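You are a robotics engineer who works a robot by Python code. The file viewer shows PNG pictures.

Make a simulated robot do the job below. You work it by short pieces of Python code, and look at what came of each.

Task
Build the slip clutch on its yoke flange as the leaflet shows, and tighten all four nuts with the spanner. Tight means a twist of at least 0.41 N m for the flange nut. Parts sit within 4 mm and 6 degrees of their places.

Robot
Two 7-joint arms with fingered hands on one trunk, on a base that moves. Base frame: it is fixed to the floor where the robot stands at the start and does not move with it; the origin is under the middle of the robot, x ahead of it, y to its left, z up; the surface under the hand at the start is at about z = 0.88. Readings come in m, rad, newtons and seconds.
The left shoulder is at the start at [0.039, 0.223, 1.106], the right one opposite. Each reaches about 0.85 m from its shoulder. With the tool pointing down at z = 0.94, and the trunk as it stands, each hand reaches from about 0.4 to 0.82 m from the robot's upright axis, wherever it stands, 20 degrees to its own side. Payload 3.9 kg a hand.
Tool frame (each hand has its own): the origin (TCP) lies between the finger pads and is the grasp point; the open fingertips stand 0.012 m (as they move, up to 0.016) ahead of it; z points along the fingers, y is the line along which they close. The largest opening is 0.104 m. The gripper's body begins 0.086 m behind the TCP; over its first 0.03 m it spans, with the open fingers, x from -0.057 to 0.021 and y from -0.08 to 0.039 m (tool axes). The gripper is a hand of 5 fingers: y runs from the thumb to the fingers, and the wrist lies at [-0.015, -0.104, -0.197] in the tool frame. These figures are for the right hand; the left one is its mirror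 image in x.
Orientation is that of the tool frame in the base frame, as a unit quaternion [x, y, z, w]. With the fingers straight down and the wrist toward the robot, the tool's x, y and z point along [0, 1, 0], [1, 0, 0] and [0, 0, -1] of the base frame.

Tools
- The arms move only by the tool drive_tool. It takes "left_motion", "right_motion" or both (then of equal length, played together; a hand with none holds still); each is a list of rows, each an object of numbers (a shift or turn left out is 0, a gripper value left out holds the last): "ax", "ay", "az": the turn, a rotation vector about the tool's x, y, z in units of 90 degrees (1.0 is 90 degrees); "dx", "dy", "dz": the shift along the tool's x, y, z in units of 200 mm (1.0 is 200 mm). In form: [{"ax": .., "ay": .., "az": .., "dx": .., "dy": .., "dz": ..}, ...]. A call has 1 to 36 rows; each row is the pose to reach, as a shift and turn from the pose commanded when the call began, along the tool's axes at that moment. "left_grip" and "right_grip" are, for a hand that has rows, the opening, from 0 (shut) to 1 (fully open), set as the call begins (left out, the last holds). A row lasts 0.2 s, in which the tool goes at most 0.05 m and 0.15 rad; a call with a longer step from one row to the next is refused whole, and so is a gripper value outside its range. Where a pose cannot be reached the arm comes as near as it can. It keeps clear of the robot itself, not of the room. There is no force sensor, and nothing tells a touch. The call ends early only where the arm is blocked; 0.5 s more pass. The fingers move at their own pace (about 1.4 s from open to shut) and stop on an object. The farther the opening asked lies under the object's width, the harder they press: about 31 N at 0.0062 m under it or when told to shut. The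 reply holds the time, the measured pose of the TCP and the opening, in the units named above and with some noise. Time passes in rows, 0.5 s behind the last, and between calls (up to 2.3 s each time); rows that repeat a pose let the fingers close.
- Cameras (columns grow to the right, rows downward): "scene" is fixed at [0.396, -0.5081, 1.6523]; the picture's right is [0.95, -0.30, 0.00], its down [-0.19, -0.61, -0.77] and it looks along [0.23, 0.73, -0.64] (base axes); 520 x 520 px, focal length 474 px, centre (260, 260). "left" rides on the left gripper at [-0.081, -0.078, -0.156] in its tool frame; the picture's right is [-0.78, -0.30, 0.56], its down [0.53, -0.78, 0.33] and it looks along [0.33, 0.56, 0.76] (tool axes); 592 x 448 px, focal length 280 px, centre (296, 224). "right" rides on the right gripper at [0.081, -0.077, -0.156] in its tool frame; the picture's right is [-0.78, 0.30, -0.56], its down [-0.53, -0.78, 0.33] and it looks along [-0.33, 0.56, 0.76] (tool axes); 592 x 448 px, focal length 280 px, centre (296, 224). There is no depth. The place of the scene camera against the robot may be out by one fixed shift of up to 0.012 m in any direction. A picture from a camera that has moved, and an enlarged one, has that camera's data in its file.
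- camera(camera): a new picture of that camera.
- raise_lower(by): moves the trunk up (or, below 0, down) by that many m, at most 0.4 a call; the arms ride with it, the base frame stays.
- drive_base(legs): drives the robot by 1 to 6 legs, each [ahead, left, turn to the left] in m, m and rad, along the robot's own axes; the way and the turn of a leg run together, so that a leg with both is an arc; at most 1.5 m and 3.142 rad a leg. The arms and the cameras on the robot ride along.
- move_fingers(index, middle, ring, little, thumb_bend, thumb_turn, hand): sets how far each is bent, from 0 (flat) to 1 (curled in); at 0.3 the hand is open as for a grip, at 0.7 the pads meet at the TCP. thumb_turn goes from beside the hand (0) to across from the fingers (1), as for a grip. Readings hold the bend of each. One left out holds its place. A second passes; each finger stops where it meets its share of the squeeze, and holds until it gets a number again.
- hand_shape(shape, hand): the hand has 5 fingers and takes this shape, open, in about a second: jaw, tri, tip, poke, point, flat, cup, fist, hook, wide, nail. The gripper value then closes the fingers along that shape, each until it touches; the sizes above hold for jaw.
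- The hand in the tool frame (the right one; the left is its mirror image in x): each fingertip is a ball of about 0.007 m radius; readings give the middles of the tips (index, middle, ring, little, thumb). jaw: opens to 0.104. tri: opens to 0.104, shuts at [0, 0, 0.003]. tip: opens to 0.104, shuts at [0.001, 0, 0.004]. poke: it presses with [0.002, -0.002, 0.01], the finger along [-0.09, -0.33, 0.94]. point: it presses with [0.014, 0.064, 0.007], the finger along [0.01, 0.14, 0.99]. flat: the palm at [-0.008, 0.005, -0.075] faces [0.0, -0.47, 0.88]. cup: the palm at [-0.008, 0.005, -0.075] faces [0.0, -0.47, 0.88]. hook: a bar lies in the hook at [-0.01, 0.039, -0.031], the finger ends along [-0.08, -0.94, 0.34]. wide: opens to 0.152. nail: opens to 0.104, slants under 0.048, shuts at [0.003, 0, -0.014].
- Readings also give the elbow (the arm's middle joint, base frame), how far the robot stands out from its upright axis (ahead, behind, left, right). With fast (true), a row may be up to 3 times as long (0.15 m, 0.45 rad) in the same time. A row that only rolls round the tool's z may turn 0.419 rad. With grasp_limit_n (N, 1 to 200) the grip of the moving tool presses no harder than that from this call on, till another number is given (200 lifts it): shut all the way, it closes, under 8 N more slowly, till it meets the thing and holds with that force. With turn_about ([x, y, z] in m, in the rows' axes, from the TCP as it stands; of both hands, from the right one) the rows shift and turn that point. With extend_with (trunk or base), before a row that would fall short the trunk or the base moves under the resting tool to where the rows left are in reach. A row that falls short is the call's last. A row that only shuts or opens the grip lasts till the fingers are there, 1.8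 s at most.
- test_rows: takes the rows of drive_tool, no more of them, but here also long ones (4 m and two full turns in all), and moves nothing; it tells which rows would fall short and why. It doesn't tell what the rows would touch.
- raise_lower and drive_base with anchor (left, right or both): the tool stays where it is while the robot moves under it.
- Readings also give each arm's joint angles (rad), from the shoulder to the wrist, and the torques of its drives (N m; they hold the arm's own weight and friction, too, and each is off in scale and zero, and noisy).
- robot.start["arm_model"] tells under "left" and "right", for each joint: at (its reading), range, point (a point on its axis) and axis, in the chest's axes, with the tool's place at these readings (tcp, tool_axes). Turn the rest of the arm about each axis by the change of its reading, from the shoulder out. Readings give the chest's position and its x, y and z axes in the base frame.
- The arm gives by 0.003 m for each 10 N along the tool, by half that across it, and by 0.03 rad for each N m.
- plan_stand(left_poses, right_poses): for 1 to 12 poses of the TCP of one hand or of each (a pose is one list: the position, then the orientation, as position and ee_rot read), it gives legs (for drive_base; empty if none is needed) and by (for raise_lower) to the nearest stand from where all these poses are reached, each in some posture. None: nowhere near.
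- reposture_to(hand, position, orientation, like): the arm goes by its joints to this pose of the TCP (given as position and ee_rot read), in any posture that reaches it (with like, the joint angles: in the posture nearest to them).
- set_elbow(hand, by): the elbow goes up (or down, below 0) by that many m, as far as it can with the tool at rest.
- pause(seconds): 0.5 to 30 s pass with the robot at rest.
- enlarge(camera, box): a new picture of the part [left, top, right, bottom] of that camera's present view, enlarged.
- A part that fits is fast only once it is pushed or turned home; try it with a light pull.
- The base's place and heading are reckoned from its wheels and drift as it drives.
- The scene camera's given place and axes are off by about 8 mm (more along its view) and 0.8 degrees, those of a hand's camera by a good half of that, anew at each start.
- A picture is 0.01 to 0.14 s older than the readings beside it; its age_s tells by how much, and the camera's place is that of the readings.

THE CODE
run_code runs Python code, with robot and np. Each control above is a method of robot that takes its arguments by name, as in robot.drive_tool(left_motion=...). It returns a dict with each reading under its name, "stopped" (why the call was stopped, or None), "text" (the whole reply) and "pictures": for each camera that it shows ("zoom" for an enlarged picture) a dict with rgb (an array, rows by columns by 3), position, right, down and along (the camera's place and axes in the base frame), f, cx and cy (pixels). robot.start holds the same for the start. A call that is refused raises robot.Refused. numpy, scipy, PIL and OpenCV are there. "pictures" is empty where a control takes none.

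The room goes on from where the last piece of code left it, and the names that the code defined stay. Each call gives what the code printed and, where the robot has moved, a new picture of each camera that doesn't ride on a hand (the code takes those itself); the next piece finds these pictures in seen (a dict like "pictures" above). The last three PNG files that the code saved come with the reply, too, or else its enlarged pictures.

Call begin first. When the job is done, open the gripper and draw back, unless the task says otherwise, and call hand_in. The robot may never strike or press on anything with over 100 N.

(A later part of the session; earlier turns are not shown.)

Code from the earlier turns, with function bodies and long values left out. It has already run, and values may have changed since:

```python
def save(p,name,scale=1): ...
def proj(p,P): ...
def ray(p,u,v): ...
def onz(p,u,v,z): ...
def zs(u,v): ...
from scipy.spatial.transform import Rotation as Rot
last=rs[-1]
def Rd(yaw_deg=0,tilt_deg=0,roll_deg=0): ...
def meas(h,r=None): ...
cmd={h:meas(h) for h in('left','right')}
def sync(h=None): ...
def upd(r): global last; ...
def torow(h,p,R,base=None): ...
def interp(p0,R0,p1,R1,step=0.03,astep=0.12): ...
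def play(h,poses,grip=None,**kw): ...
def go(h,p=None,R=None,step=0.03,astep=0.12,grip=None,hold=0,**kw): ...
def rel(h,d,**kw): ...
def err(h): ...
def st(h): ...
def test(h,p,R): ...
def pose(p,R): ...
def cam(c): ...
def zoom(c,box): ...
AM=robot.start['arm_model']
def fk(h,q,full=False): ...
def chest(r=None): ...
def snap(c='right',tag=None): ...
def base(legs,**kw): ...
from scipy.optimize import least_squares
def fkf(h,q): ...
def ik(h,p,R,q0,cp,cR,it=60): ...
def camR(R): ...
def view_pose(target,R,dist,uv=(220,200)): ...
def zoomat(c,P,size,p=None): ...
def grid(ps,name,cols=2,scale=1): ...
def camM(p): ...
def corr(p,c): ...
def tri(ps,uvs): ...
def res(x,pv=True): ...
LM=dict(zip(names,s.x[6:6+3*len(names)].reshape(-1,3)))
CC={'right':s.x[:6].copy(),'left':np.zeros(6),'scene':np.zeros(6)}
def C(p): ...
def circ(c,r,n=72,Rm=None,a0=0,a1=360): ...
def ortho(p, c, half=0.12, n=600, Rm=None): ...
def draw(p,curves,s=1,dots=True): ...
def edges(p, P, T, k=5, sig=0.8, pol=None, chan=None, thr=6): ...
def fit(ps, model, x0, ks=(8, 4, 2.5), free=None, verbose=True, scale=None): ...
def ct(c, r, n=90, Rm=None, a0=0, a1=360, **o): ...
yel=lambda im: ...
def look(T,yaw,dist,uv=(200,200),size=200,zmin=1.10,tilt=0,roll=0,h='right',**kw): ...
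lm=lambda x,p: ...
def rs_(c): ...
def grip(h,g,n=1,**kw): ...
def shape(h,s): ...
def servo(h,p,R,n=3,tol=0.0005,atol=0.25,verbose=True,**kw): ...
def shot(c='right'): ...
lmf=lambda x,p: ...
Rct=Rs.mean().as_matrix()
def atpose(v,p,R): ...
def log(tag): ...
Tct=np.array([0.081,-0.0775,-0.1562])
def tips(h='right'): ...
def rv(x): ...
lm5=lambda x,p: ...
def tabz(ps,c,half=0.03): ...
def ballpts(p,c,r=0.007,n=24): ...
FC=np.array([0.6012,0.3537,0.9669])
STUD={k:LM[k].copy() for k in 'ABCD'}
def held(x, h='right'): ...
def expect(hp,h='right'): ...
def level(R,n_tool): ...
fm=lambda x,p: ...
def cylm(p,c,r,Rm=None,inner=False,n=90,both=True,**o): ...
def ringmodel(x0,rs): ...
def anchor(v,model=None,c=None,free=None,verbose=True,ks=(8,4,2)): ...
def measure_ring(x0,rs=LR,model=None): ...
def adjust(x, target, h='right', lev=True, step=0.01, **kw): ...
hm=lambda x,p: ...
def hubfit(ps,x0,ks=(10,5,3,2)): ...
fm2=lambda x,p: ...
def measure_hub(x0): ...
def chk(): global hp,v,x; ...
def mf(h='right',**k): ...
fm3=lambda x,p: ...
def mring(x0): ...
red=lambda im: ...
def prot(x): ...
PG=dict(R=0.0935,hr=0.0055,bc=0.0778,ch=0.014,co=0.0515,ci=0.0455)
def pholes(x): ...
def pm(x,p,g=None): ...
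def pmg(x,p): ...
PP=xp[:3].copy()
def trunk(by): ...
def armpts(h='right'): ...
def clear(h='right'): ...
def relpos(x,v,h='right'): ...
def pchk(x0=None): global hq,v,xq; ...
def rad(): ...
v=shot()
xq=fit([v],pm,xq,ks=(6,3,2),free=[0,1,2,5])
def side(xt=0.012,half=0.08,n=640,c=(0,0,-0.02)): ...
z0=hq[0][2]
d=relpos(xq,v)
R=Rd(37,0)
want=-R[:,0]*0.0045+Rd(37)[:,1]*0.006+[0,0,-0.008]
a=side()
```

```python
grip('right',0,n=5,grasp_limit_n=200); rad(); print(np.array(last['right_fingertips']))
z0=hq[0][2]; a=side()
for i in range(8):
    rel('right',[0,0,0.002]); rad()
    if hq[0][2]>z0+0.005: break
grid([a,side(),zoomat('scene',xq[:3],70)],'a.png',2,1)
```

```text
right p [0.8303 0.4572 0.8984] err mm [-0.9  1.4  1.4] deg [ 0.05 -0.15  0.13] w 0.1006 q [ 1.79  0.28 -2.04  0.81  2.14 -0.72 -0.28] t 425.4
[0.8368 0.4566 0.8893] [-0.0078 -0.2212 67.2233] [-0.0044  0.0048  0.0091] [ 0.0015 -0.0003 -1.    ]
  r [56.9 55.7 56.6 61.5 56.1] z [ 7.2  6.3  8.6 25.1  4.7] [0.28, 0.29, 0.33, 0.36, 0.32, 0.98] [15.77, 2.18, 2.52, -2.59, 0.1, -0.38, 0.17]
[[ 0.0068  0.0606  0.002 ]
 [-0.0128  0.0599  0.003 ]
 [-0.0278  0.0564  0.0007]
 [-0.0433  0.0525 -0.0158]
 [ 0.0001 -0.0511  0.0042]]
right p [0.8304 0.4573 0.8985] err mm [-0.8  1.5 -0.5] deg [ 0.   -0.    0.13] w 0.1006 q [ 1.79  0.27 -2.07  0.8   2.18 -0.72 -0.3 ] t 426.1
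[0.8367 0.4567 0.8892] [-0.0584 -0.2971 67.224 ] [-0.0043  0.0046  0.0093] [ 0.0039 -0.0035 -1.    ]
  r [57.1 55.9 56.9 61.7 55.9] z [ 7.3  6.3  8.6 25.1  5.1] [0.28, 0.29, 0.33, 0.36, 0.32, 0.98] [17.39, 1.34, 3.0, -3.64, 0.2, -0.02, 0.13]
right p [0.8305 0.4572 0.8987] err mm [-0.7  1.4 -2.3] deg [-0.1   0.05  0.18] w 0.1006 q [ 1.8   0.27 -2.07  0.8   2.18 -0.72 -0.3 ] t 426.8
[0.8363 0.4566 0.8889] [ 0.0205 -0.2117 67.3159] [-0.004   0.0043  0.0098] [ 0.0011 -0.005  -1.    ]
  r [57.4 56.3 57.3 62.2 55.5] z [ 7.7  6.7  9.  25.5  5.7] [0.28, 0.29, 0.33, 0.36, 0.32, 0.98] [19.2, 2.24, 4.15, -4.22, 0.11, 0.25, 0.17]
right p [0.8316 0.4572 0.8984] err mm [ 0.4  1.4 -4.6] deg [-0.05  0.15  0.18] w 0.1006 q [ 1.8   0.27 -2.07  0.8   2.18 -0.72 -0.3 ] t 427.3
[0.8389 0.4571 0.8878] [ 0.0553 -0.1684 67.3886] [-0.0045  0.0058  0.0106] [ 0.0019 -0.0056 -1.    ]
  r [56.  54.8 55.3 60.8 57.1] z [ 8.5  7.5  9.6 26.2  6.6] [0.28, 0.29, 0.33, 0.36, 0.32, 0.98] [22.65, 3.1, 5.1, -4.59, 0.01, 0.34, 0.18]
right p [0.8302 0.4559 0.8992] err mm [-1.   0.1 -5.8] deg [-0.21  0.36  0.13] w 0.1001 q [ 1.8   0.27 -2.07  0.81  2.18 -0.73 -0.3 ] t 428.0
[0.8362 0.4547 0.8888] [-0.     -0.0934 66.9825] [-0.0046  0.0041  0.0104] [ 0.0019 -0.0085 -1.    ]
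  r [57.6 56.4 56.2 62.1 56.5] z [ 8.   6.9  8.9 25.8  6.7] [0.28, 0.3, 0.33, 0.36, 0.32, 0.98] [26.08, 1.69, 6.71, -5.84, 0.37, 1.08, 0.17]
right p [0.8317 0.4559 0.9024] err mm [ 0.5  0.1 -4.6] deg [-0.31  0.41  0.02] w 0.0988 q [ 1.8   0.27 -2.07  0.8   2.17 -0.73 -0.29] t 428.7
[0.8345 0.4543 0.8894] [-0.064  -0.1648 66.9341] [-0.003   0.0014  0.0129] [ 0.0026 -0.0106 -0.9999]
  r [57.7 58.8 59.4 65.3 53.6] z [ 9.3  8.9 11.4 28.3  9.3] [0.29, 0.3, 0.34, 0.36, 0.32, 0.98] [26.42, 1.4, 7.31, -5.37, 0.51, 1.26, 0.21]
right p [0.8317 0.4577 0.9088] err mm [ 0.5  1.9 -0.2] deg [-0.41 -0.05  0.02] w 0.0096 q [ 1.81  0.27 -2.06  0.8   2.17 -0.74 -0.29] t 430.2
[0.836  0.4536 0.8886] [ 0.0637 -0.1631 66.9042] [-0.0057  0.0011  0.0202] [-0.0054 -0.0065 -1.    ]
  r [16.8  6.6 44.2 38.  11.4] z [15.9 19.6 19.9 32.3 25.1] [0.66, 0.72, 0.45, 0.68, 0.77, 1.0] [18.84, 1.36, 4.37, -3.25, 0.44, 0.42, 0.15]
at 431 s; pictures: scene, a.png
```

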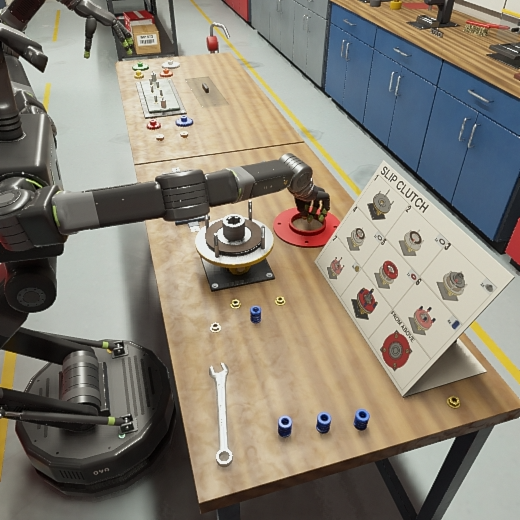

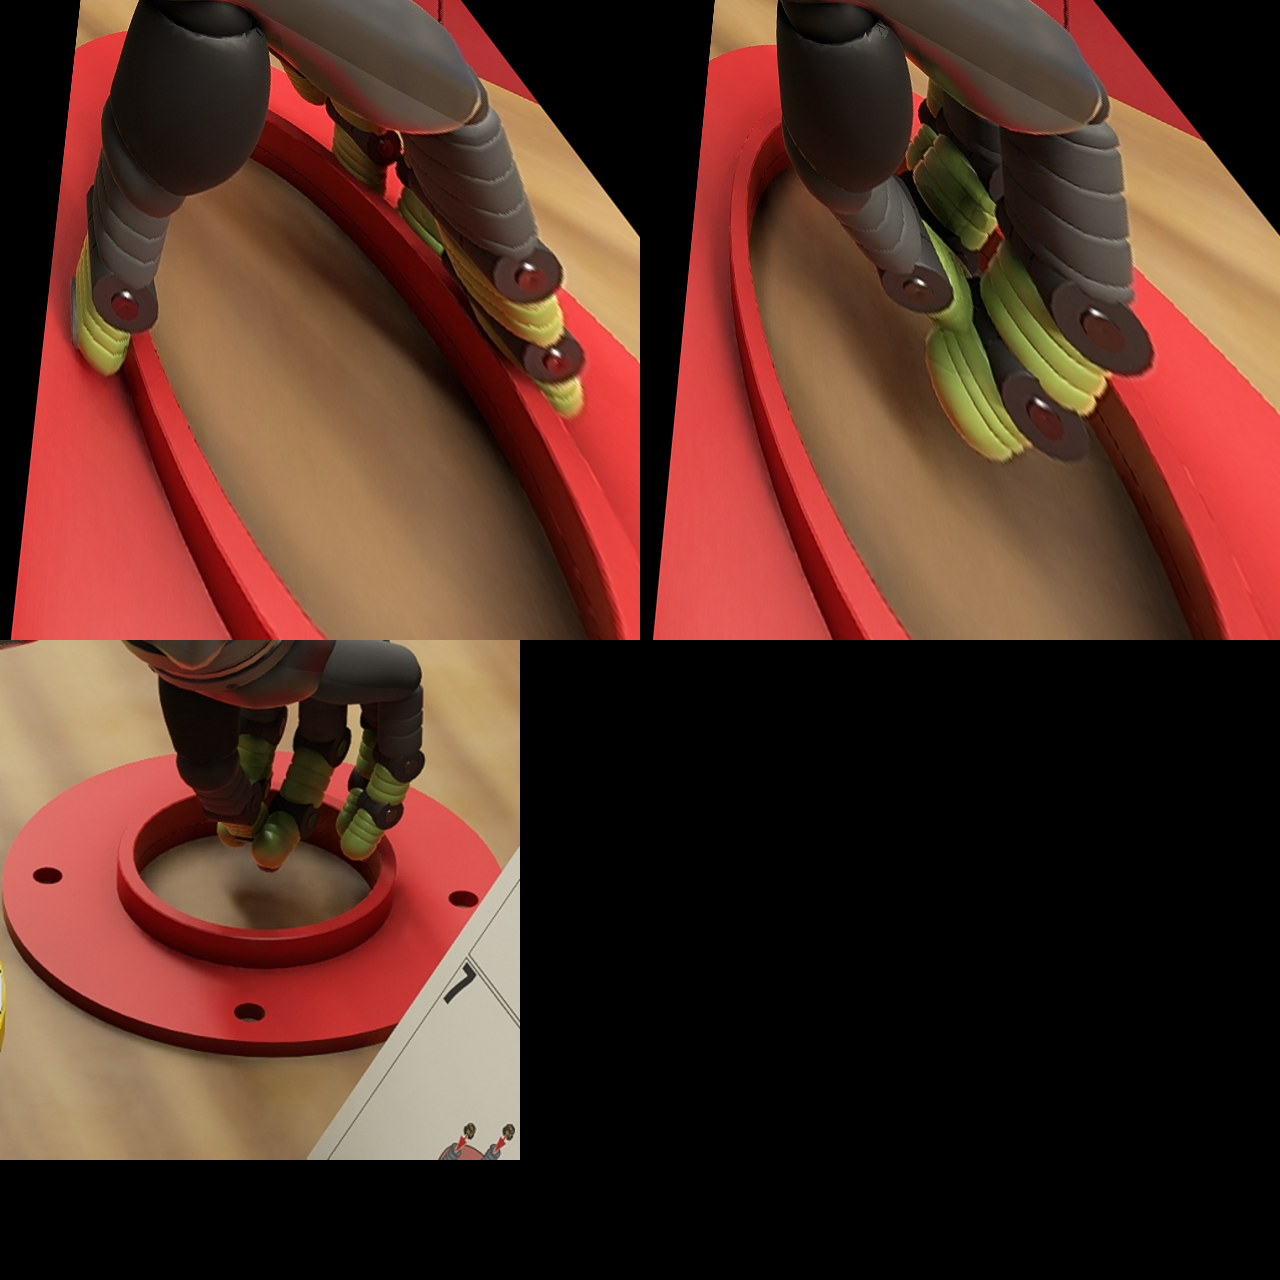

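```python
rel('right',[0,0,0.012],step=0.012,grip=0.82); grip('right',0.82,n=2); pchk(xq); d=relpos(xq,v)
R=Rd(37,-0.7)
want=-R[:,0]*0.0045+Rd(37)[:,1]*0.008+[0,0,-0.0085]
go('right',cmd['right'][0]+d-want,R,step=0.006); pchk(xq); rad()
grip('right',0.72,n=2); rad(); a=side()
grip('right',0,n=5); rad(); print(np.array(last['right_fingertips']))
grid([a,side()],'a.png',2,1)
```

```text
right p [0.8323 0.4552 0.9199] err mm [ 1.1 -0.6 -1.1] deg [-0.41  0.2   0.02] w 0.1235 q [ 1.82  0.27 -2.05  0.79  2.17 -0.76 -0.29] t 432.9
[0.8351 0.4538 0.8879] [ 0.0171 -0.0557 66.9398] [-0.0026  0.0016  0.032 ] [-0.0032 -0.0081 -1.    ]
right p [0.8268 0.4538 0.8962] err mm [ 1.4  0.6 -1.3] deg [ 0.09  0.05 -0.08] w 0.1243 q [ 1.8   0.3  -2.06  0.87  2.14 -0.69 -0.26] t 434.3
[0.8364 0.4534 0.8882] [ 0.0262 -0.0873 66.9553] [-0.0061  0.0073  0.0081] [ 0.0023  0.011  -0.9999]
right p [0.8268 0.4538 0.8962] err mm [ 1.4  0.6 -1.3] deg [ 0.09  0.05 -0.08] w 0.1243 q [ 1.8   0.3  -2.06  0.87  2.14 -0.69 -0.26] t 434.3
[0.8364 0.4534 0.8882] [ 0.0186 -0.0993 66.9564] [-0.0061  0.0073  0.0081] [ 0.0026  0.0109 -0.9999]
  r [63.4 63.4 66.4 70.2 77.5] z [12.1 11.2 14.8 34.7 11.7] [0.24, 0.24, 0.23, 0.17, 0.01, 1.0] [19.76, 0.99, 5.54, -3.42, 0.44, 0.7, 0.15]
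right p [0.8263 0.4566 0.8958] err mm [ 0.9  3.4 -1.7] deg [ 0.14 -0.11  0.02] w 0.0979 q [ 1.8   0.3  -2.05  0.86  2.14 -0.69 -0.27] t 436.3
[0.8339 0.4536 0.889 ] [ 0.051  -0.1684 66.862 ] [-0.007   0.0041  0.0068] [ 0.0019  0.0123 -0.9999]
  r [57.3 56.6 57.8 62.2 56.4] z [ 6.3  4.4  8.1 25.8  3.1] [0.3, 0.29, 0.32, 0.33, 0.37, 0.98] [18.21, 2.58, 3.25, -2.81, 0.15, -0.37, 0.14]
right p [0.8261 0.4555 0.8995] err mm [0.7 2.3 2. ] deg [0.19 0.25 0.03] w 0.1002 q [ 1.8   0.3  -2.05  0.85  2.15 -0.7  -0.27] t 437.6
[0.834  0.4526 0.8889] [ 0.0606 -0.0928 66.8162] [-0.0071  0.0045  0.0106] [ 0.0055  0.0088 -0.9999]
  r [56.5 55.6 55.2 57.  57. ] z [ 7.8  9.  11.  27.   5.6] [0.3, 0.3, 0.33, 0.38, 0.3, 0.98] [16.56, 1.76, 3.11, -2.83, 0.15, -0.45, 0.06]
[[ 0.007   0.0593  0.0034]
 [-0.0103  0.0601  0.0022]
 [-0.0282  0.0556  0.    ]
 [-0.0422  0.0496 -0.0161]
 [ 0.0005 -0.052   0.0044]]
at 438 s; pictures: scene, a.png
```

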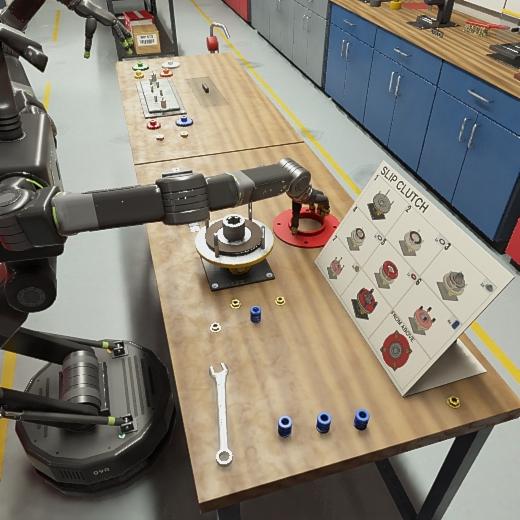

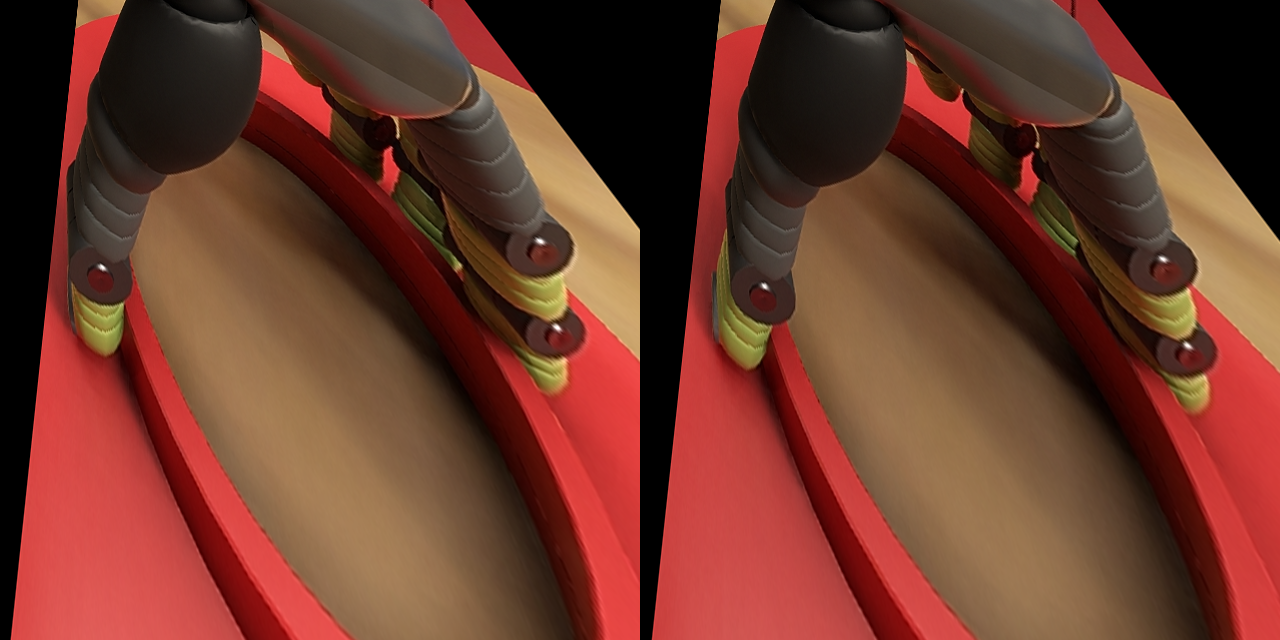

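```python
P2=np.array([0.75,0.66,0.89])
def pair(c,tilt=-10,z=0.011,yaw=0):
    Rz=Rot.from_euler('z',yaw,degrees=True).as_matrix()
    return {'right':(np.array(c)+Rz@[0,-0.0486,z],Rd(90+yaw,tilt)),'left':(np.array(c)+Rz@[0,0.0486,z],Rd(-90+yaw,tilt))}
ps=[pair(P2),pair(P2+[0,0,0.17]),pair(FC+[0,0,0.095]),pair(FC+[0,0,0.03])]
print(robot.plan_stand(left_poses=[pose(*p['left']) for p in ps],right_poses=[pose(*p['right']) for p in ps])['text'])
print(robot.plan_stand(left_poses=[pose(*p['left']) for p in ps[:2]],right_poses=[pose(*p['right']) for p in ps[:2]])['text'])
print(robot.plan_stand(left_poses=[pose(*p['left']) for p in ps[2:]],right_poses=[pose(*p['right']) for p in ps[2:]])['text'])
rel('right',[0,0,0.005],step=0.003); pchk()
def movept(h,pt,target,dyaw=0,**kw):
    D=Rot.from_euler('z',dyaw,degrees=True).as_matrix(); p,Rr=cmd[h]
    return go(h,np.array(target)+D@(p-np.array(pt)),D@Rr,**kw)
movept('right',xq[:3],[0.81,0.53,xq[2]],-10,step=0.008,astep=0.03); rad(); print(clear())
movept('right',xq[:3],[P2[0],P2[1],xq[2]],44-np.degrees(xq[5]),step=0.008,astep=0.03); rad()
```

```text
legs: [[0.15, 0.0, 0.0]]
by: 0.0
legs: [[0.15, 0.0, 0.0]]
by: 0.0
legs: [[0.075, 0.0, 0.0]]
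by: 0.0
right p [0.8261 0.4538 0.9006] err mm [ 0.7  0.6 -1.9] deg [-0.06  0.51  0.13] w 0.1002 q [ 1.8   0.3  -2.05  0.87  2.14 -0.7  -0.26] t 438.5
[0.8321 0.4516 0.8888] [ 0.036  -0.2295 66.6495] [-0.0054  0.0034  0.0118] [ 0.0064  0.0009 -1.    ]
right p [0.8035 0.5298 0.9018] err mm [-0.2 -2.9 -0.7] deg [-0.36  0.11 -0.09] w 0.0983 q [ 1.88  0.19 -2.14  1.03  1.82 -0.63  0.37] t 441.2
[0.8083 0.5238 0.8886] [ 0.1197 -0.2178 56.1857] [-0.0075  0.0015  0.0133] [-0.0049  0.0033 -1.    ]
  r [57.7 57.2 57.3 59.  55. ] z [11.2  9.7 14.3 29.9  9.1] [0.31, 0.31, 0.34, 0.38, 0.33, 0.98] [19.4, -1.26, 7.19, -3.1, 0.57, 1.01, 0.25]
0.09067387573941281
right p [0.747  0.6664 0.9016] err mm [-0.3 -3.3 -0.9] deg [-0.53  0.22 -0.18] w 0.0994 q [ 1.83 -0.07 -1.96  1.06  1.35 -0.91  1.05] t 445.5
[0.754  0.6581 0.888 ] [ 0.0515 -0.1136 44.9284] [-0.0097  0.0046  0.0137] [-0.0083  0.004  -1.    ]
  r [54.3 54.3 54.2 55.3 56.9] z [11.7 10.  12.1 30.3  9.3] [0.31, 0.3, 0.33, 0.38, 0.32, 0.98] [16.35, -1.44, 6.89, -2.11, 0.51, 1.04, 0.41]
at 446 s; pictures: scene
```

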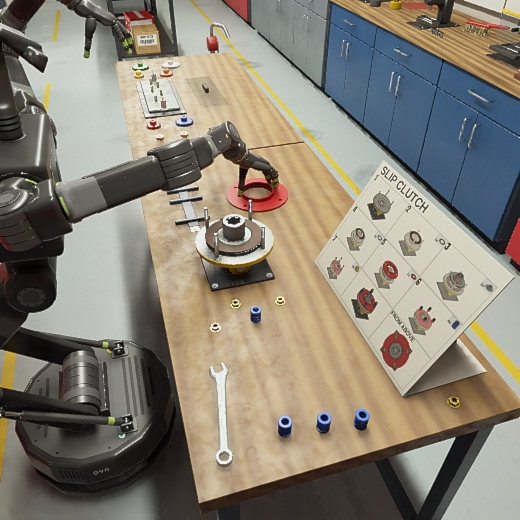

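```python
sc=shot('scene'); 
for uv in [(58,275),(52,300),(68,160)]:
    d=ray(C(sc),*uv); print([ (C(sc)['position']+d*(yy-C(sc)['position'][1])/d[1]).round(3) for yy in (0.46,0.56)])
print([onz(C(sc),u,vv,0.893).round(3) for u,vv in [(201,197),(204,217),(171,201),(175,223)]])
cp0,cR0=chest(); bx0=np.array(last['robot x, y, heading']); print(cp0,bx0)
mir=lambda q: q
def reach(h,p,Rr,cp):
    best=None
    for q0 in ([1.8,0.5,-1.5,1.2,1.9,-1.3,-0.8],[1.5,0.8,-1.0,1.5,2.0,-1.6,-1.0]):
        if h=='left': q0=np.array(q0)*np.array([1,1,1,1,1,1,1])
        q,ok=ik(h,p,Rr,q0,cp,cR0,80)
        if ok: return q
    return None
print(AM['left']['axis'][0],fkf('left',[1.8,0.5,-1.5,1.2,1.9,-1.3,-0.8])[:2],fkf('right',[1.8,0.5,-1.5,1.2,1.9,-1.3,-0.8])[:2])
for bx,by in [(0.126,0.564),(0.17,0.52),(0.2,0.52),(0.2,0.564),(0.23,0.52)]:
  for px,py in [(0.70,0.66),(0.70,0.62)]:
    cp=np.array([bx,by,cp0[2]]); s=''
    for c in ([px,py,0.89],[px,py,1.06],FC+[0,0,0.095],FC+[0,0,0.03]):
        pp=pair(c)
        for h in pp:
            q=reach(h,*pp[h],cp); s+=' %s:%s'%(h[0],'--- ' if q is None else '%.2f'%q[3])
        s+=' |'
    print(bx,by,px,py,s)
```

```text
[array([0.172, 0.46 , 0.875]), array([0.15 , 0.56 , 0.797])]
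[array([0.137, 0.46 , 0.798]), array([0.113, 0.56 , 0.713])]
[array([0.269, 0.46 , 1.175]), array([0.258, 0.56 , 1.128])]
[array([0.583, 0.683, 0.893]), array([0.569, 0.575, 0.893]), array([0.493, 0.688, 0.893]), array([0.485, 0.571, 0.893])]
[0.1233 0.5641 1.1223] [ 0.1262  0.5641 -0.    ]
[0.0002, -1.0, -0.0019] (array([ 0.5991,  0.1087, -0.064 ]), array([[ 0.9721,  0.1342,  0.1924],
       [ 0.1042, -0.9819,  0.1581],
       [ 0.2102, -0.1336, -0.9685]])) (array([ 0.5993, -0.1123, -0.0643]), array([[-0.9721,  0.134 ,  0.1926],
       [ 0.1049,  0.9825, -0.1543],
       [-0.2099, -0.1298, -0.9691]]))
0.126 0.564 0.7 0.66  r:1.03 l:1.13 | r:0.94 l:1.04 | r:1.45 l:1.28 | r:1.51 l:1.35 |
0.126 0.564 0.7 0.62  r:1.09 l:1.15 | r:1.00 l:1.06 | r:1.45 l:1.28 | r:1.51 l:1.35 |
0.17 0.52 0.7 0.66  r:1.23 l:1.35 | r:1.14 l:1.27 | r:1.70 l:1.58 | r:1.77 l:1.65 |
0.17 0.52 0.7 0.62  r:1.30 l:1.38 | r:1.22 l:1.31 | r:1.70 l:1.58 | r:1.77 l:1.65 |
0.2 0.52 0.7 0.66  r:1.39 l:1.50 | r:1.31 l:1.43 | r:1.82 l:1.70 | r:1.89 l:1.76 |
0.2 0.52 0.7 0.62  r:1.45 l:1.54 | r:1.38 l:1.46 | r:1.82 l:1.70 | r:1.89 l:1.76 |
0.2 0.564 0.7 0.66  r:1.46 l:1.54 | r:1.38 l:1.46 | r:1.76 l:1.60 | r:1.82 l:1.67 |
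0.2 0.564 0.7 0.62  r:1.51 l:1.56 | r:1.43 l:1.48 | r:1.76 l:1.60 | r:1.82 l:1.67 |
0.23 0.52 0.7 0.66  r:1.53 l:1.64 | r:1.46 l:1.57 | r:1.93 l:1.81 | r:2.00 l:1.88 |
0.23 0.52 0.7 0.62  r:1.60 l:1.68 | r:1.52 l:1.60 | r:1.93 l:1.81 | r:2.00 l:1.88 |
at 446 s; pictures: none, as the robot has not moved
```

```python
movept('right',xq[:3],[0.70,0.69,xq[2]],44-np.degrees(xq[5]),step=0.008,astep=0.03); rad()
rel('right',[0,0,-0.003]); grip('right',0.85,n=2); rel('right',[0,0,0.06],step=0.02); pchk(xq)
go('right',[0.62,0.50,1.15],Rd(45)); shape('right','tri')
base([[0.07,-0.02,0]]); trunk(0.10); st('right'); st('left')
P2=xq[:3].copy(); P2[2]=0.8895
ps=[pair(P2),pair(P2+[0,0,0.17]),pair(FC+[0,0,0.095]),pair(FC+[0,0,0.03])]
print(robot.plan_stand(left_poses=[pose(*p['left']) for p in ps],right_poses=[pose(*p['right']) for p in ps])['text'])
```

```text
right p [0.6952 0.6993 0.9028] err mm [ 1.7 -2.4  0.3] deg [-0.22  0.43  0.08] w 0.1003 q [ 1.71 -0.06 -1.72  1.22  1.07 -1.14  1.2 ] t 447.6
[0.7003 0.6925 0.8882] [-0.0516 -0.0867 43.3643] [-0.0077  0.0032  0.0147] [-0.0007  0.0028 -1.    ]
  r [56.3 55.8 56.7 57.6 55.3] z [11.8 10.8 13.8 31.  10.6] [0.31, 0.3, 0.33, 0.38, 0.32, 0.98] [16.54, -0.5, 7.38, 0.13, 0.21, 0.5, 0.32]
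right p [0.6966 0.7042 0.96  ] err mm [3.1 2.5 0.5] deg [-0.22  0.43 -0.08] w 0.1299 q [ 1.73 -0.06 -1.55  1.22  1.06 -1.29  1.11] t 451.3
[0.7007 0.6939 0.8883] [ 0.0067 -0.7288 43.2593] [-0.0108  0.0013  0.0718] [ 0.001  -0.0083 -1.    ]
base [0.195  0.5418 0.002 ]
[0.1723, 0.5451, 1.2233] [-0.338, 0.054]
right p [0.6911 0.4816 1.2456] err mm [0. 0. 0.] deg [0. 0. 0.] w 0.0985 q [ 1.61  0.42 -0.86  1.55  1.37 -1.68  0.26] t 458.8
left p [0.4664 0.9196 1.3502] err mm [0. 0. 0.] deg [0. 0. 0.] w 0.1039 q [ 0.53  2.05  0.35  1.92  2.09 -1.59  0.47] t 458.8
legs: [[0.075, 0.0, 0.0]]
by: 0.0
at 459 s; pictures: scene
```

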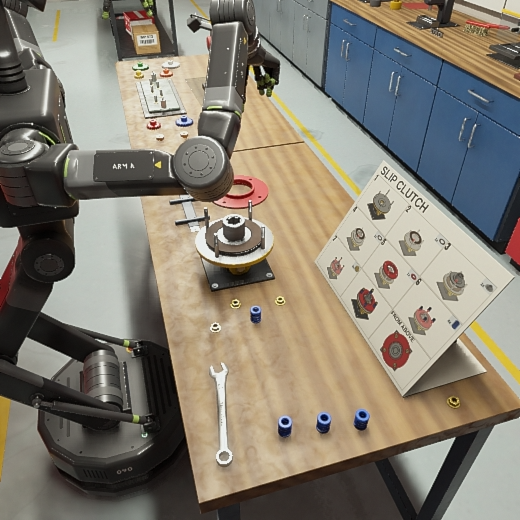

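```python
W=[np.eye(3),np.zeros(3)]
def meas(h,r=None):
    r=r or last
    return W[0]@np.array(r[h+'_position'],float)+W[1],W[0]@Rot.from_quat(r[h+'_ee_rot']).as_matrix()
def chest(r=None):
    r=r or last; return W[0]@np.array(r['chest position'])+W[1],W[0]@np.array(r['chest axes']).T
def _w(p,c):
    p=dict(p); p['cam']=c
    if c!='scene':
        p['position']=W[0]@p['position']+W[1]
        for k in('right','down','along'): p[k]=W[0]@p[k]
        p['tool']=meas(c)
    return p
def cam(c): return _w(robot.camera(camera=c)['pictures'][c],c)
def zoom(c,box): return _w(robot.enlarge(camera=c,box=[int(round(b)) for b in box])['pictures']['zoom'],c)
def pose(p,R): return [float(x) for x in W[0].T@(np.array(p)-W[1])]+[float(x) for x in Rot.from_matrix(W[0].T@R).as_quat()]
def shiftW(t,dpsi=0,about=None):
    D=Rot.from_euler('z',dpsi).as_matrix(); about=FC if about is None else about
    f=lambda p: D@(p-about)+about+np.array(t)
    W[1]=f(W[1]); W[0]=D@W[0]
    for h in cmd: cmd[h]=(f(cmd[h][0]),D@cmd[h][1])
Mx=np.diag([-1.,1,1])
TC={'right':Tct,'left':Mx@Tct}; RC={'right':Rct,'left':Mx@Rct@Mx}
def view_pose(target,R,dist,uv=(220,200),h='right'):
    if h=='left': uv=(592-uv[0],uv[1])
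    d=RC[h]@np.array([(uv[0]-296)/280,(uv[1]-224)/280,1]); d/=np.linalg.norm(d)
    return np.array(target)-R@(TC[h]+d*dist)
def look(T,yaw,dist,uv=(200,200),size=200,zmin=1.10,tilt=0,roll=0,h='right',**kw):
    R=Rd(yaw,tilt,roll); p=view_pose(T,R,dist,uv,h); p[2]=max(p[2],zmin)
    t=test(h,p,R)
    if not t.startswith('every'): print(yaw,p,t[:300]); return None
    go(h,p,R,hold=2,**kw); st(h); return zoomat(h,T,size)
T=FC+[0,0,0.035]
rv_=[look(T,y,0.36,size=260,zmin=1.13) for y in (20,60)]
go('right',[0.58,0.10,1.15],Rd(45)); rv_.append(zoomat('right',T,260))
shape('left','tri')
print(test('left',[0.58,0.60,1.2],Rd(-30))[:200])
grid([draw(z,[STUD[k][None] for k in 'ABCD']+[circ(FC,0.0934)]) for z in rv_ if z],'a.png',2,1.1)
```

```text
right p [0.5321 0.2495 1.1613] err mm [-0.9 -1.2  2.1] deg [ 0.25 -0.04  0.04] w 0.0985 q [ 1.09  1.43 -0.49  2.31  1.61 -1.48  0.51] t 462.3
right p [0.6152 0.2307 1.1609] err mm [-0.  -0.3  1.7] deg [ 0.39  0.13 -0.02] w 0.0985 q [ 1.17  1.12 -0.57  1.75  1.81 -1.63 -0.42] t 464.2
every row is in reach
left fingertips at the last pose, as now bent (base frame): [[0.628, 0.563, 1.2], [0.638, 0.577, 1.199], [0.588, 0.624, 1.256], [0.592, 0.635, 1.26], [0.531, 0.628, 1.201]]
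at 467 s; pictures: scene, a.png
```

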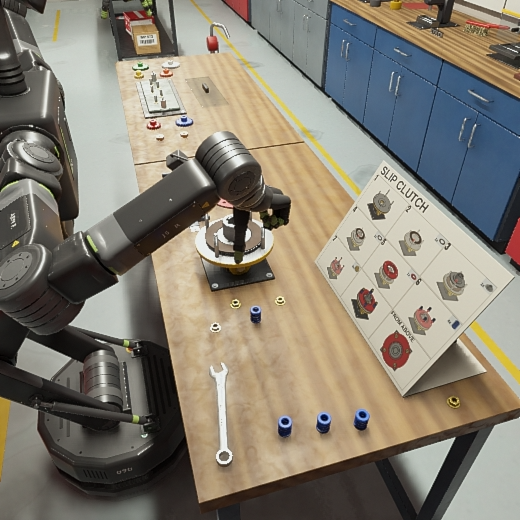

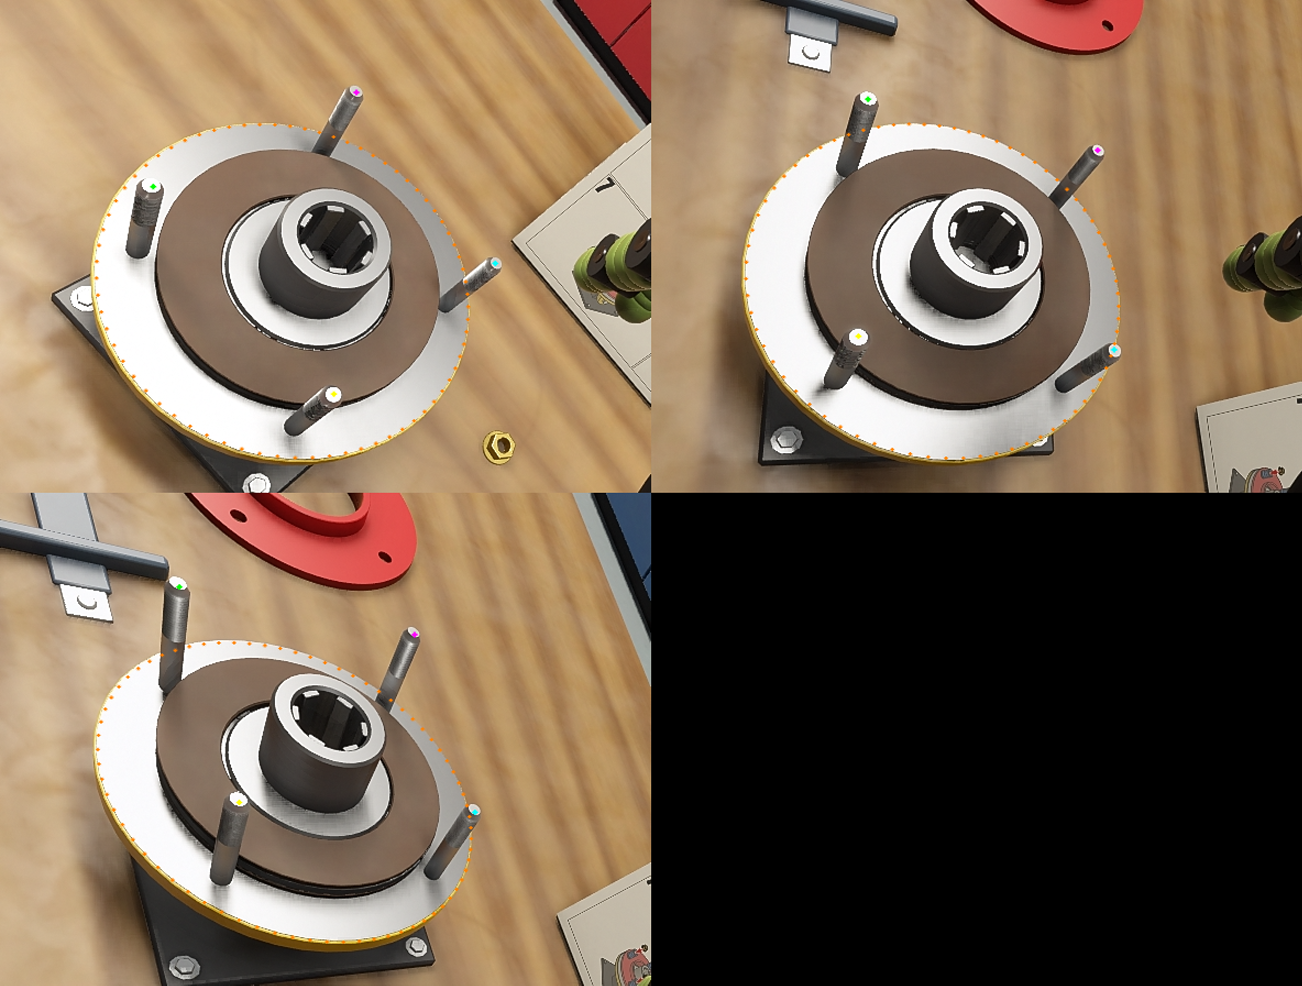

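```python
go('right',[0.55,0.02,1.15],Rd(30))
go('left',[0.56,0.62,1.22],Rd(-20)); st('left')
lv=[look(T,y,d,uv=uv,size=270,zmin=1.13,h='left') for y,d,uv in [(-20,0.36,(200,200)),(-60,0.36,(200,200)),(-90,0.36,(200,200)),(-45,0.42,(300,100)),(-30,0.45,(120,110)),(0,0.38,(180,220))]]
lv=[z for z in lv if z]
grid([draw(z,[STUD[k][None] for k in 'ABCD']+[circ(FC,0.0934)]) for z in lv],'a.png',3,1)
```

```text
left p [0.5607 0.6195 1.2235] err mm [ 0.7 -0.5  3.5] deg [ 0.   -0.    0.05] w 0.1021 q [-0.5   2.5   1.1   2.14  1.82 -1.03  1.08] t 472.2
-20 [0.533  0.4567 1.1592] left hand would fall short: row 1 (row 1: joint 2 at its end (1 is at the shoulder); short by 0.131 m and 0.0 rad; another posture of the arm reaches the last pose; with extend_with the robot looks for a place from which the rows are in reach)
left fingertips at the last pose, as now bent (base fram
-60 [0.6152 0.4764 1.1592] left hand would fall short: row 1, 2 (row 1: joint 2 at its end (1 is at the shoulder); short by 0.008 m and 0.035 rad; another posture of the arm reaches the last pose; with extend_with the robot looks for a place from which the rows are in reach)
left fingertips at the last pose, as now bent (base
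-90 [0.6747 0.453  1.1592] left hand would fall short: row 2, 3 (row 2: joint 1, 2 at its end (1 is at the shoulder); short by 0.057 m and 0.332 rad; another posture of the arm reaches the last pose; with extend_with the robot looks for a place from which the rows are in reach)
left fingertips at the last pose, as now bent (b
-45 [0.4384 0.5723 1.13  ] left hand would fall short: row 1 (row 1: joint 2, 4 at its end (1 is at the shoulder); short by 0.011 m and 0.035 rad; the last pose is in reach with the trunk moved by -0.05 m; with extend_with the robot looks for a place from which the rows are in reach)
left fingertips at the last pose, as now b
left p [0.5629 0.6236 1.1979] err mm [ 1.1 -0.9  0.7] deg [ 0.31 -0.08  0.  ] w 0.1021 q [-0.59  2.43  1.1   2.17  1.78 -0.95  0.9 ] t 473.3
0 [0.5228 0.433  1.1922] left hand would fall short: row 1 (row 1: joint 2 at its end (1 is at the shoulder); short by 0.144 m and 0.384 rad; another posture of the arm reaches the last pose; with extend_with the robot looks for a place from which the rows are in reach)
left fingertips at the last pose, as now bent (base fr
at 473 s; pictures: scene, a.png
```

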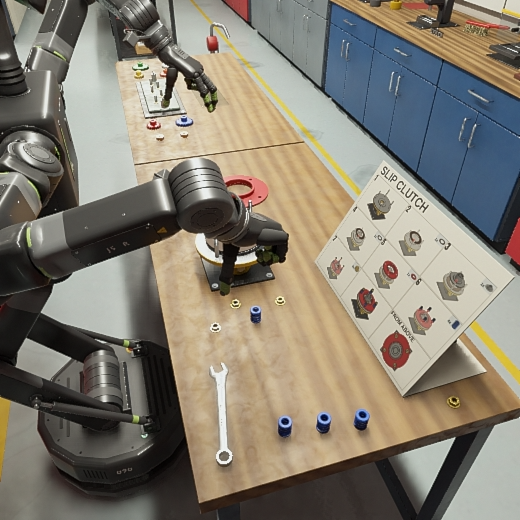

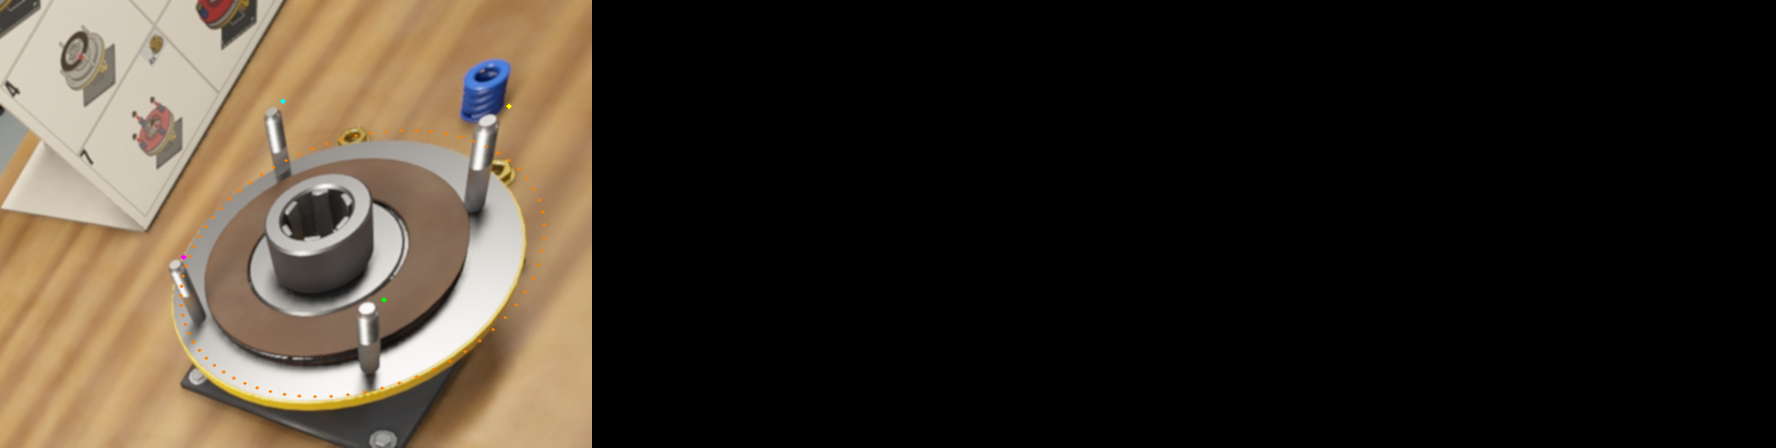

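```python
def repost(h,p,Rr,like):
    a=pose(p,Rr); r=upd(robot.reposture_to(hand=h,position=a[:3],orientation=a[3:],like=[float(q) for q in like])); sync(h); st(h); return r
go('left',[0.58,0.76,1.25],Rd(-30))
repost('left',[0.60,0.76,1.25],Rd(-45),[1.7,0.7,-1.2,1.7,1.7,-1.5,0.2])
lv+= [look(T,y,d,uv=uv,size=270,zmin=1.13,h='left') for y,d,uv in [(-45,0.42,(300,100)),(-20,0.36,(200,200)),(-60,0.36,(200,200)),(-90,0.36,(200,200)),(0,0.38,(180,220))]]
lv=[z for z in lv if z]
grid([draw(z,[STUD[k][None] for k in 'ABCD']+[circ(FC,0.0934)]) for z in lv],'a.png',3,1)
```

```text
left p [0.6012 0.7607 1.2507] err mm [0. 0. 0.] deg [0. 0. 0.] w 0.1021 q [ 1.73  1.03 -0.99  1.88  1.79 -1.57  0.17] t 479.7
-45 [0.4384 0.5723 1.13  ] left hand would fall short: row 1 (row 1: joint 4 at its end (1 is at the shoulder); short by 0.024 m and 0.0 rad; the last pose is in reach with the trunk moved by -0.05 m; with extend_with the robot looks for a place from which the rows are in reach)
left fingertips at the last pose, as now bent (
left p [0.5318 0.4553 1.1535] err mm [-1.2 -1.4 -5.7] deg [0.25 0.04 0.21] w 0.1021 q [ 1.84  0.15 -1.36  2.03  1.26 -1.66  1.52] t 483.3
left p [0.6143 0.4771 1.1582] err mm [-0.9  0.7 -1. ] deg [ 0.15 -0.55  0.13] w 0.1021 q [ 1.66  0.35 -1.26  1.78  1.46 -1.29  0.41] t 485.2
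left p [0.6751 0.4521 1.1572] err mm [ 0.4 -0.9 -2. ] deg [ 0.   -0.    0.11] w 0.1021 q [ 1.6   0.15 -1.16  1.24  1.74 -1.39 -0.46] t 486.8
left p [0.5231 0.4326 1.1908] err mm [ 0.3 -0.4 -1.4] deg [ 0.16 -0.32  0.24] w 0.1021 q [ 2.13 -0.   -1.47  1.85  1.5  -1.7   1.85] t 490.3
at 490 s; pictures: scene, a.png
```

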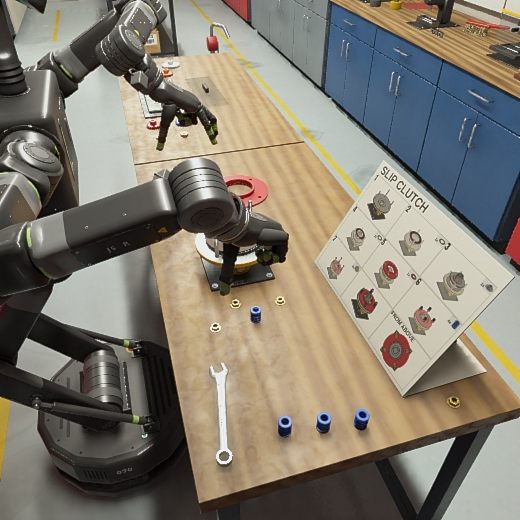

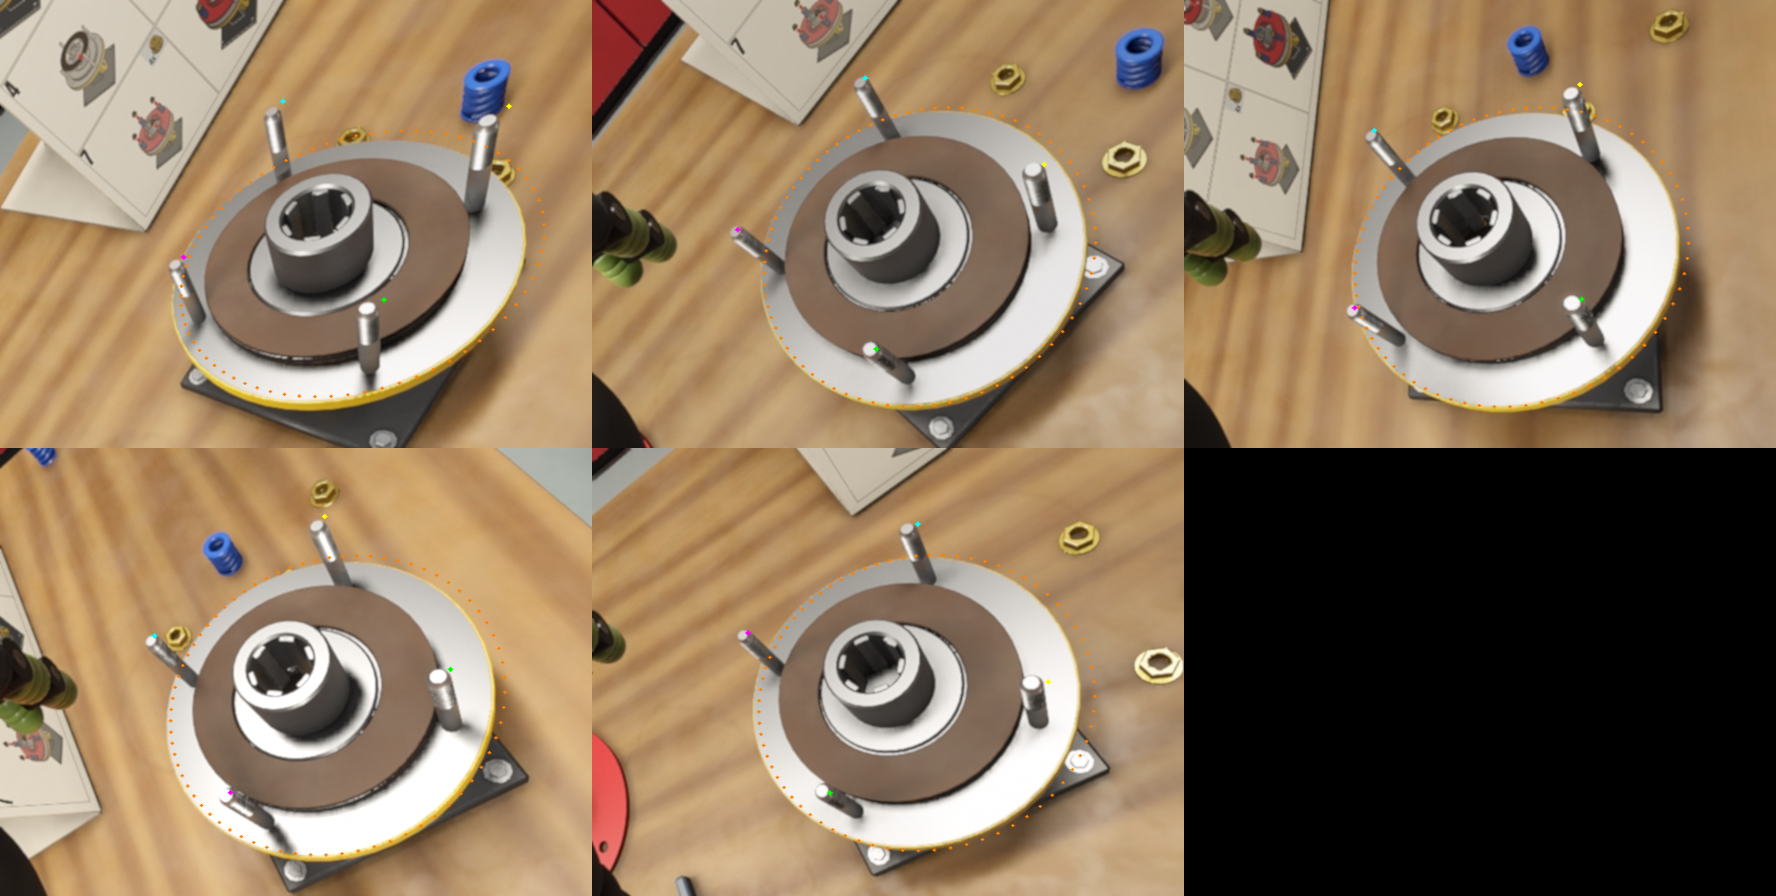

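```python
ol=[dict(A=(367,308),B=(175,264),C=(272,112),D=(488,120)),dict(A=(279,349),B=(144,233),C=(269,82),D=(441,170),bA=(349,427),bD=(503,265)),dict(A=(388,302),B=(168,311),C=(187,135),D=(387,93),bA=(454,390)),dict(A=(438,229),B=(227,350),C=(151,193),D=(317,78),bA=(498,322)),dict(A=(231,343),B=(151,187),C=(315,81),D=(440,235),bA=(286,405),bD=(487,312))]
def resl(x):
    c=x[:6]; t=x[6:9]; V=x[9:].reshape(-1,6); out=[]
    for i,o in enumerate(ol):
        p=corr(lv[i],c+V[i])
        for n,uv in o.items(): out+=list((proj(p,LM[n]+t)[0]-np.array(uv)-0.5)/0.6)
    return np.r_[out,(V/np.array([.001]*3+[.0006]*3)).ravel(),c/np.array([.008]*3+[.004]*3),t/0.001]
s=least_squares(resl,np.zeros(39),x_scale=0.001); print(s.x[:9],np.std(s.fun[:-39])*0.6); CC['left']=s.x[:6].copy()
go('left',[0.62,0.80,1.15],Rd(-70))
grip('left',0.2); grip('right',0.2)
p,Rr=meas('left'); z=atpose(zoomat('left',p,110),p,Rr) if False else zoomat('left',p,110); tp=tips('left')
grid([draw(z,[ballpts(z,tp[i]) for i in (0,1,4)])],'a.png',1,1.2)
def both(pl,pr,grip=None,test_only=False,**kw):
    r=None
    for i in range(0,len(pl),36):
        a=dict(left_motion=[torow('left',*q) for q in pl[i:i+36]],right_motion=[torow('right',*q) for q in pr[i:i+36]])
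        if test_only: return robot.test_rows(**a)['text']
        if grip is not None and i==0: a['left_grip']=float(grip); a['right_grip']=float(grip)
        r=upd(robot.drive_tool(**a,**kw)); cmd['left']=pl[i:i+36][-1]; cmd['right']=pr[i:i+36][-1]
        if r.get('stopped'): print(r['text'][:400]); sync(); return r
    return r
ps=[pair(P2+[0,0,0.2]),pair(P2),pair(P2+[0,0,0.17]),pair(FC+[0,0,0.095]),pair(FC+[0,0,0.03])]
print(both([p['left'] for p in ps],[p['right'] for p in ps],test_only=True))
```

```text
[-0.0097  0.0066  0.0067 -0.0025 -0.0051 -0.0077  0.0009  0.0006 -0.0006] 0.5444904709731957
every row is in reach
left fingertips at the last pose, as now bent (base frame): [[0.592, 0.383, 1.006], [0.61, 0.384, 1.006], [0.626, 0.418, 1.06], [0.637, 0.421, 1.066], [0.601, 0.419, 1.001]]
right fingertips at the last pose, as now bent (base frame): [[0.592, 0.323, 1.009], [0.609, 0.323, 1.009], [0.626, 0.289, 1.063], [0.637, 0.287, 1.07], [0.6, 0.288, 1.004]]
at 498 s; pictures: scene, a.png
```

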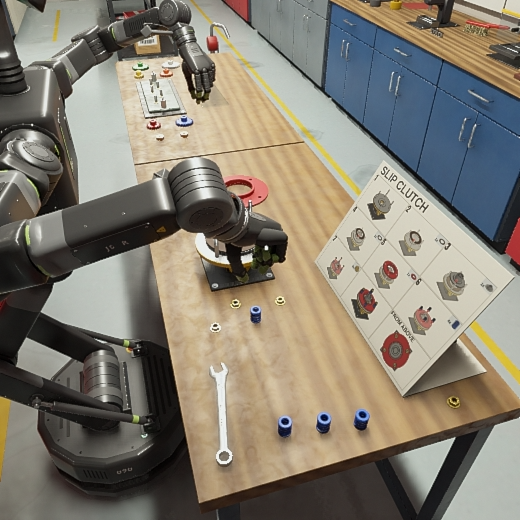

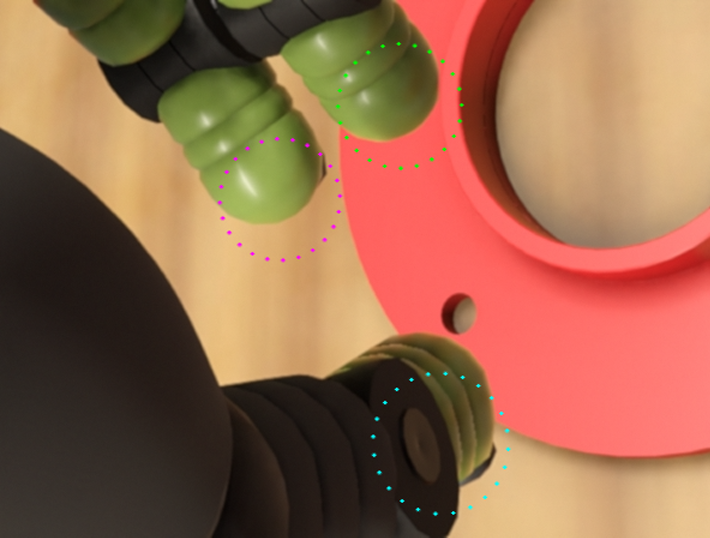

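```python
zt_=dict(z); zt_['position']=p+Rr@TC['left']; zt_['right'],zt_['down'],zt_['along']=(Rr@RC['left']).T
print((z['position']-zt_['position'])*1000, np.degrees(Rot.from_matrix(camM(z).T@camM(zt_)).as_rotvec()))
tob=np.array([(384,86),(265,165),(425,402)])/1.2
def resl2(x):
    q=corr(zt_,x[:6]); r=resl(x); r[-3:]*=0.3
    return np.r_[r,((proj(q,tp[[0,1,4]])-tob)/4).ravel()]
s=least_squares(resl2,np.zeros(39),x_scale=0.001); print(s.x[:9],np.std(s.fun[:-45])*0.6,s.fun[-6:]*4); print(s.x[9:].reshape(-1,6)*1000)
```

```text
[ 0.3132 -2.7994 -1.5131] [ 0.2511 -0.08   -0.0798]
[-0.0095  0.0062  0.0064 -0.     -0.0027 -0.0046  0.0007  0.0014 -0.0051] 0.5484646936362336 [ 1.2198 -8.5089  0.5161  4.6468 -0.5491  7.6603]
[[ 0.5748  0.0887 -0.6724 -0.0869 -0.3235 -0.6338]
 [-0.5252 -1.0382  0.1971 -0.4452  0.1954  0.8557]
 [-0.1839 -0.1754 -0.352  -0.0743  0.1738  0.2684]
 [ 0.378   0.6606  0.3419  0.5265 -0.6501 -0.0182]
 [ 0.0217  0.4473  0.5933 -0.0993 -0.1833 -0.2101]]
at 498 s; pictures: none, as the robot has not moved
```

```python
print((proj(corr(zt_,CC['left']),tp[[0,1,4]])-tob).round(1))
def resl3(x):
    q=corr(zt_,x[:6]); r=resl(x); r[-3:]*=0.8
    return np.r_[r,((proj(q,tp[[0,1,4]])-tob)/6).ravel()]
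s=least_squares(resl3,np.zeros(39),x_scale=0.001); print(s.x[:9],s.fun[-6:]*6); CC['left']=s.x[:6].copy()
PG['R']=0.094
go('right',[0.62,0.40,1.16],Rd(70,-5))
pp=pair(P2+[0,0,0.17]); go('left',*pp['left']); go('right',*pp['right']); st('left'); st('right')
def arms_clear():
    return round(clear('right'),3),round(clear('left'),3)
print(arms_clear())
vr,vl=shot('right'),shot('left'); x0=np.r_[P2,0,0,np.radians(43.3)]
xr_=fit([vr],pm,x0,ks=(8,5,3,2),free=[0,1,2,5]); xl_=fit([vl],pm,x0,ks=(8,5,3,2),free=[0,1,2,5])
grid([draw(vl,[circ(xl_[:3],0.094),tips('left'),tips('right')]),draw(vr,[circ(xr_[:3],0.094),tips('left'),tips('right')])],'a.png',2,1.3)
```

```text
[[18.4  6.4]
 [18.7 18. ]
 [17.8 19.3]]
[-0.0093  0.0061  0.0062 -0.0005 -0.0033 -0.0063  0.0003  0.0011 -0.0031] [ 4.4394 -4.7309  4.4229  7.6837  2.6201  9.3133]
left p [0.7017 0.7448 1.0712] err mm [1.  2.3 0.7] deg [ 0.13 -0.47 -0.07] w 0.0201 q [ 1.46  0.86 -1.29  1.36  2.17 -1.34 -1.12] t 506.5
right p [0.7017 0.6443 1.0718] err mm [ 1.  -1.   1.3] deg [ 0.21 -0.09 -0.24] w 0.0205 q [ 1.26  0.12 -0.92  1.24  1.51 -1.33 -0.63] t 506.5
(np.float64(0.102), np.float64(0.523))
fit [0.6999 0.6914 0.8904 0.     0.     0.7496] n 111 med res 0.21
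fit [0.7    0.6953 0.8901 0.     0.     0.7559] n 98 med res 0.25
at 506 s; pictures: scene, a.png
```

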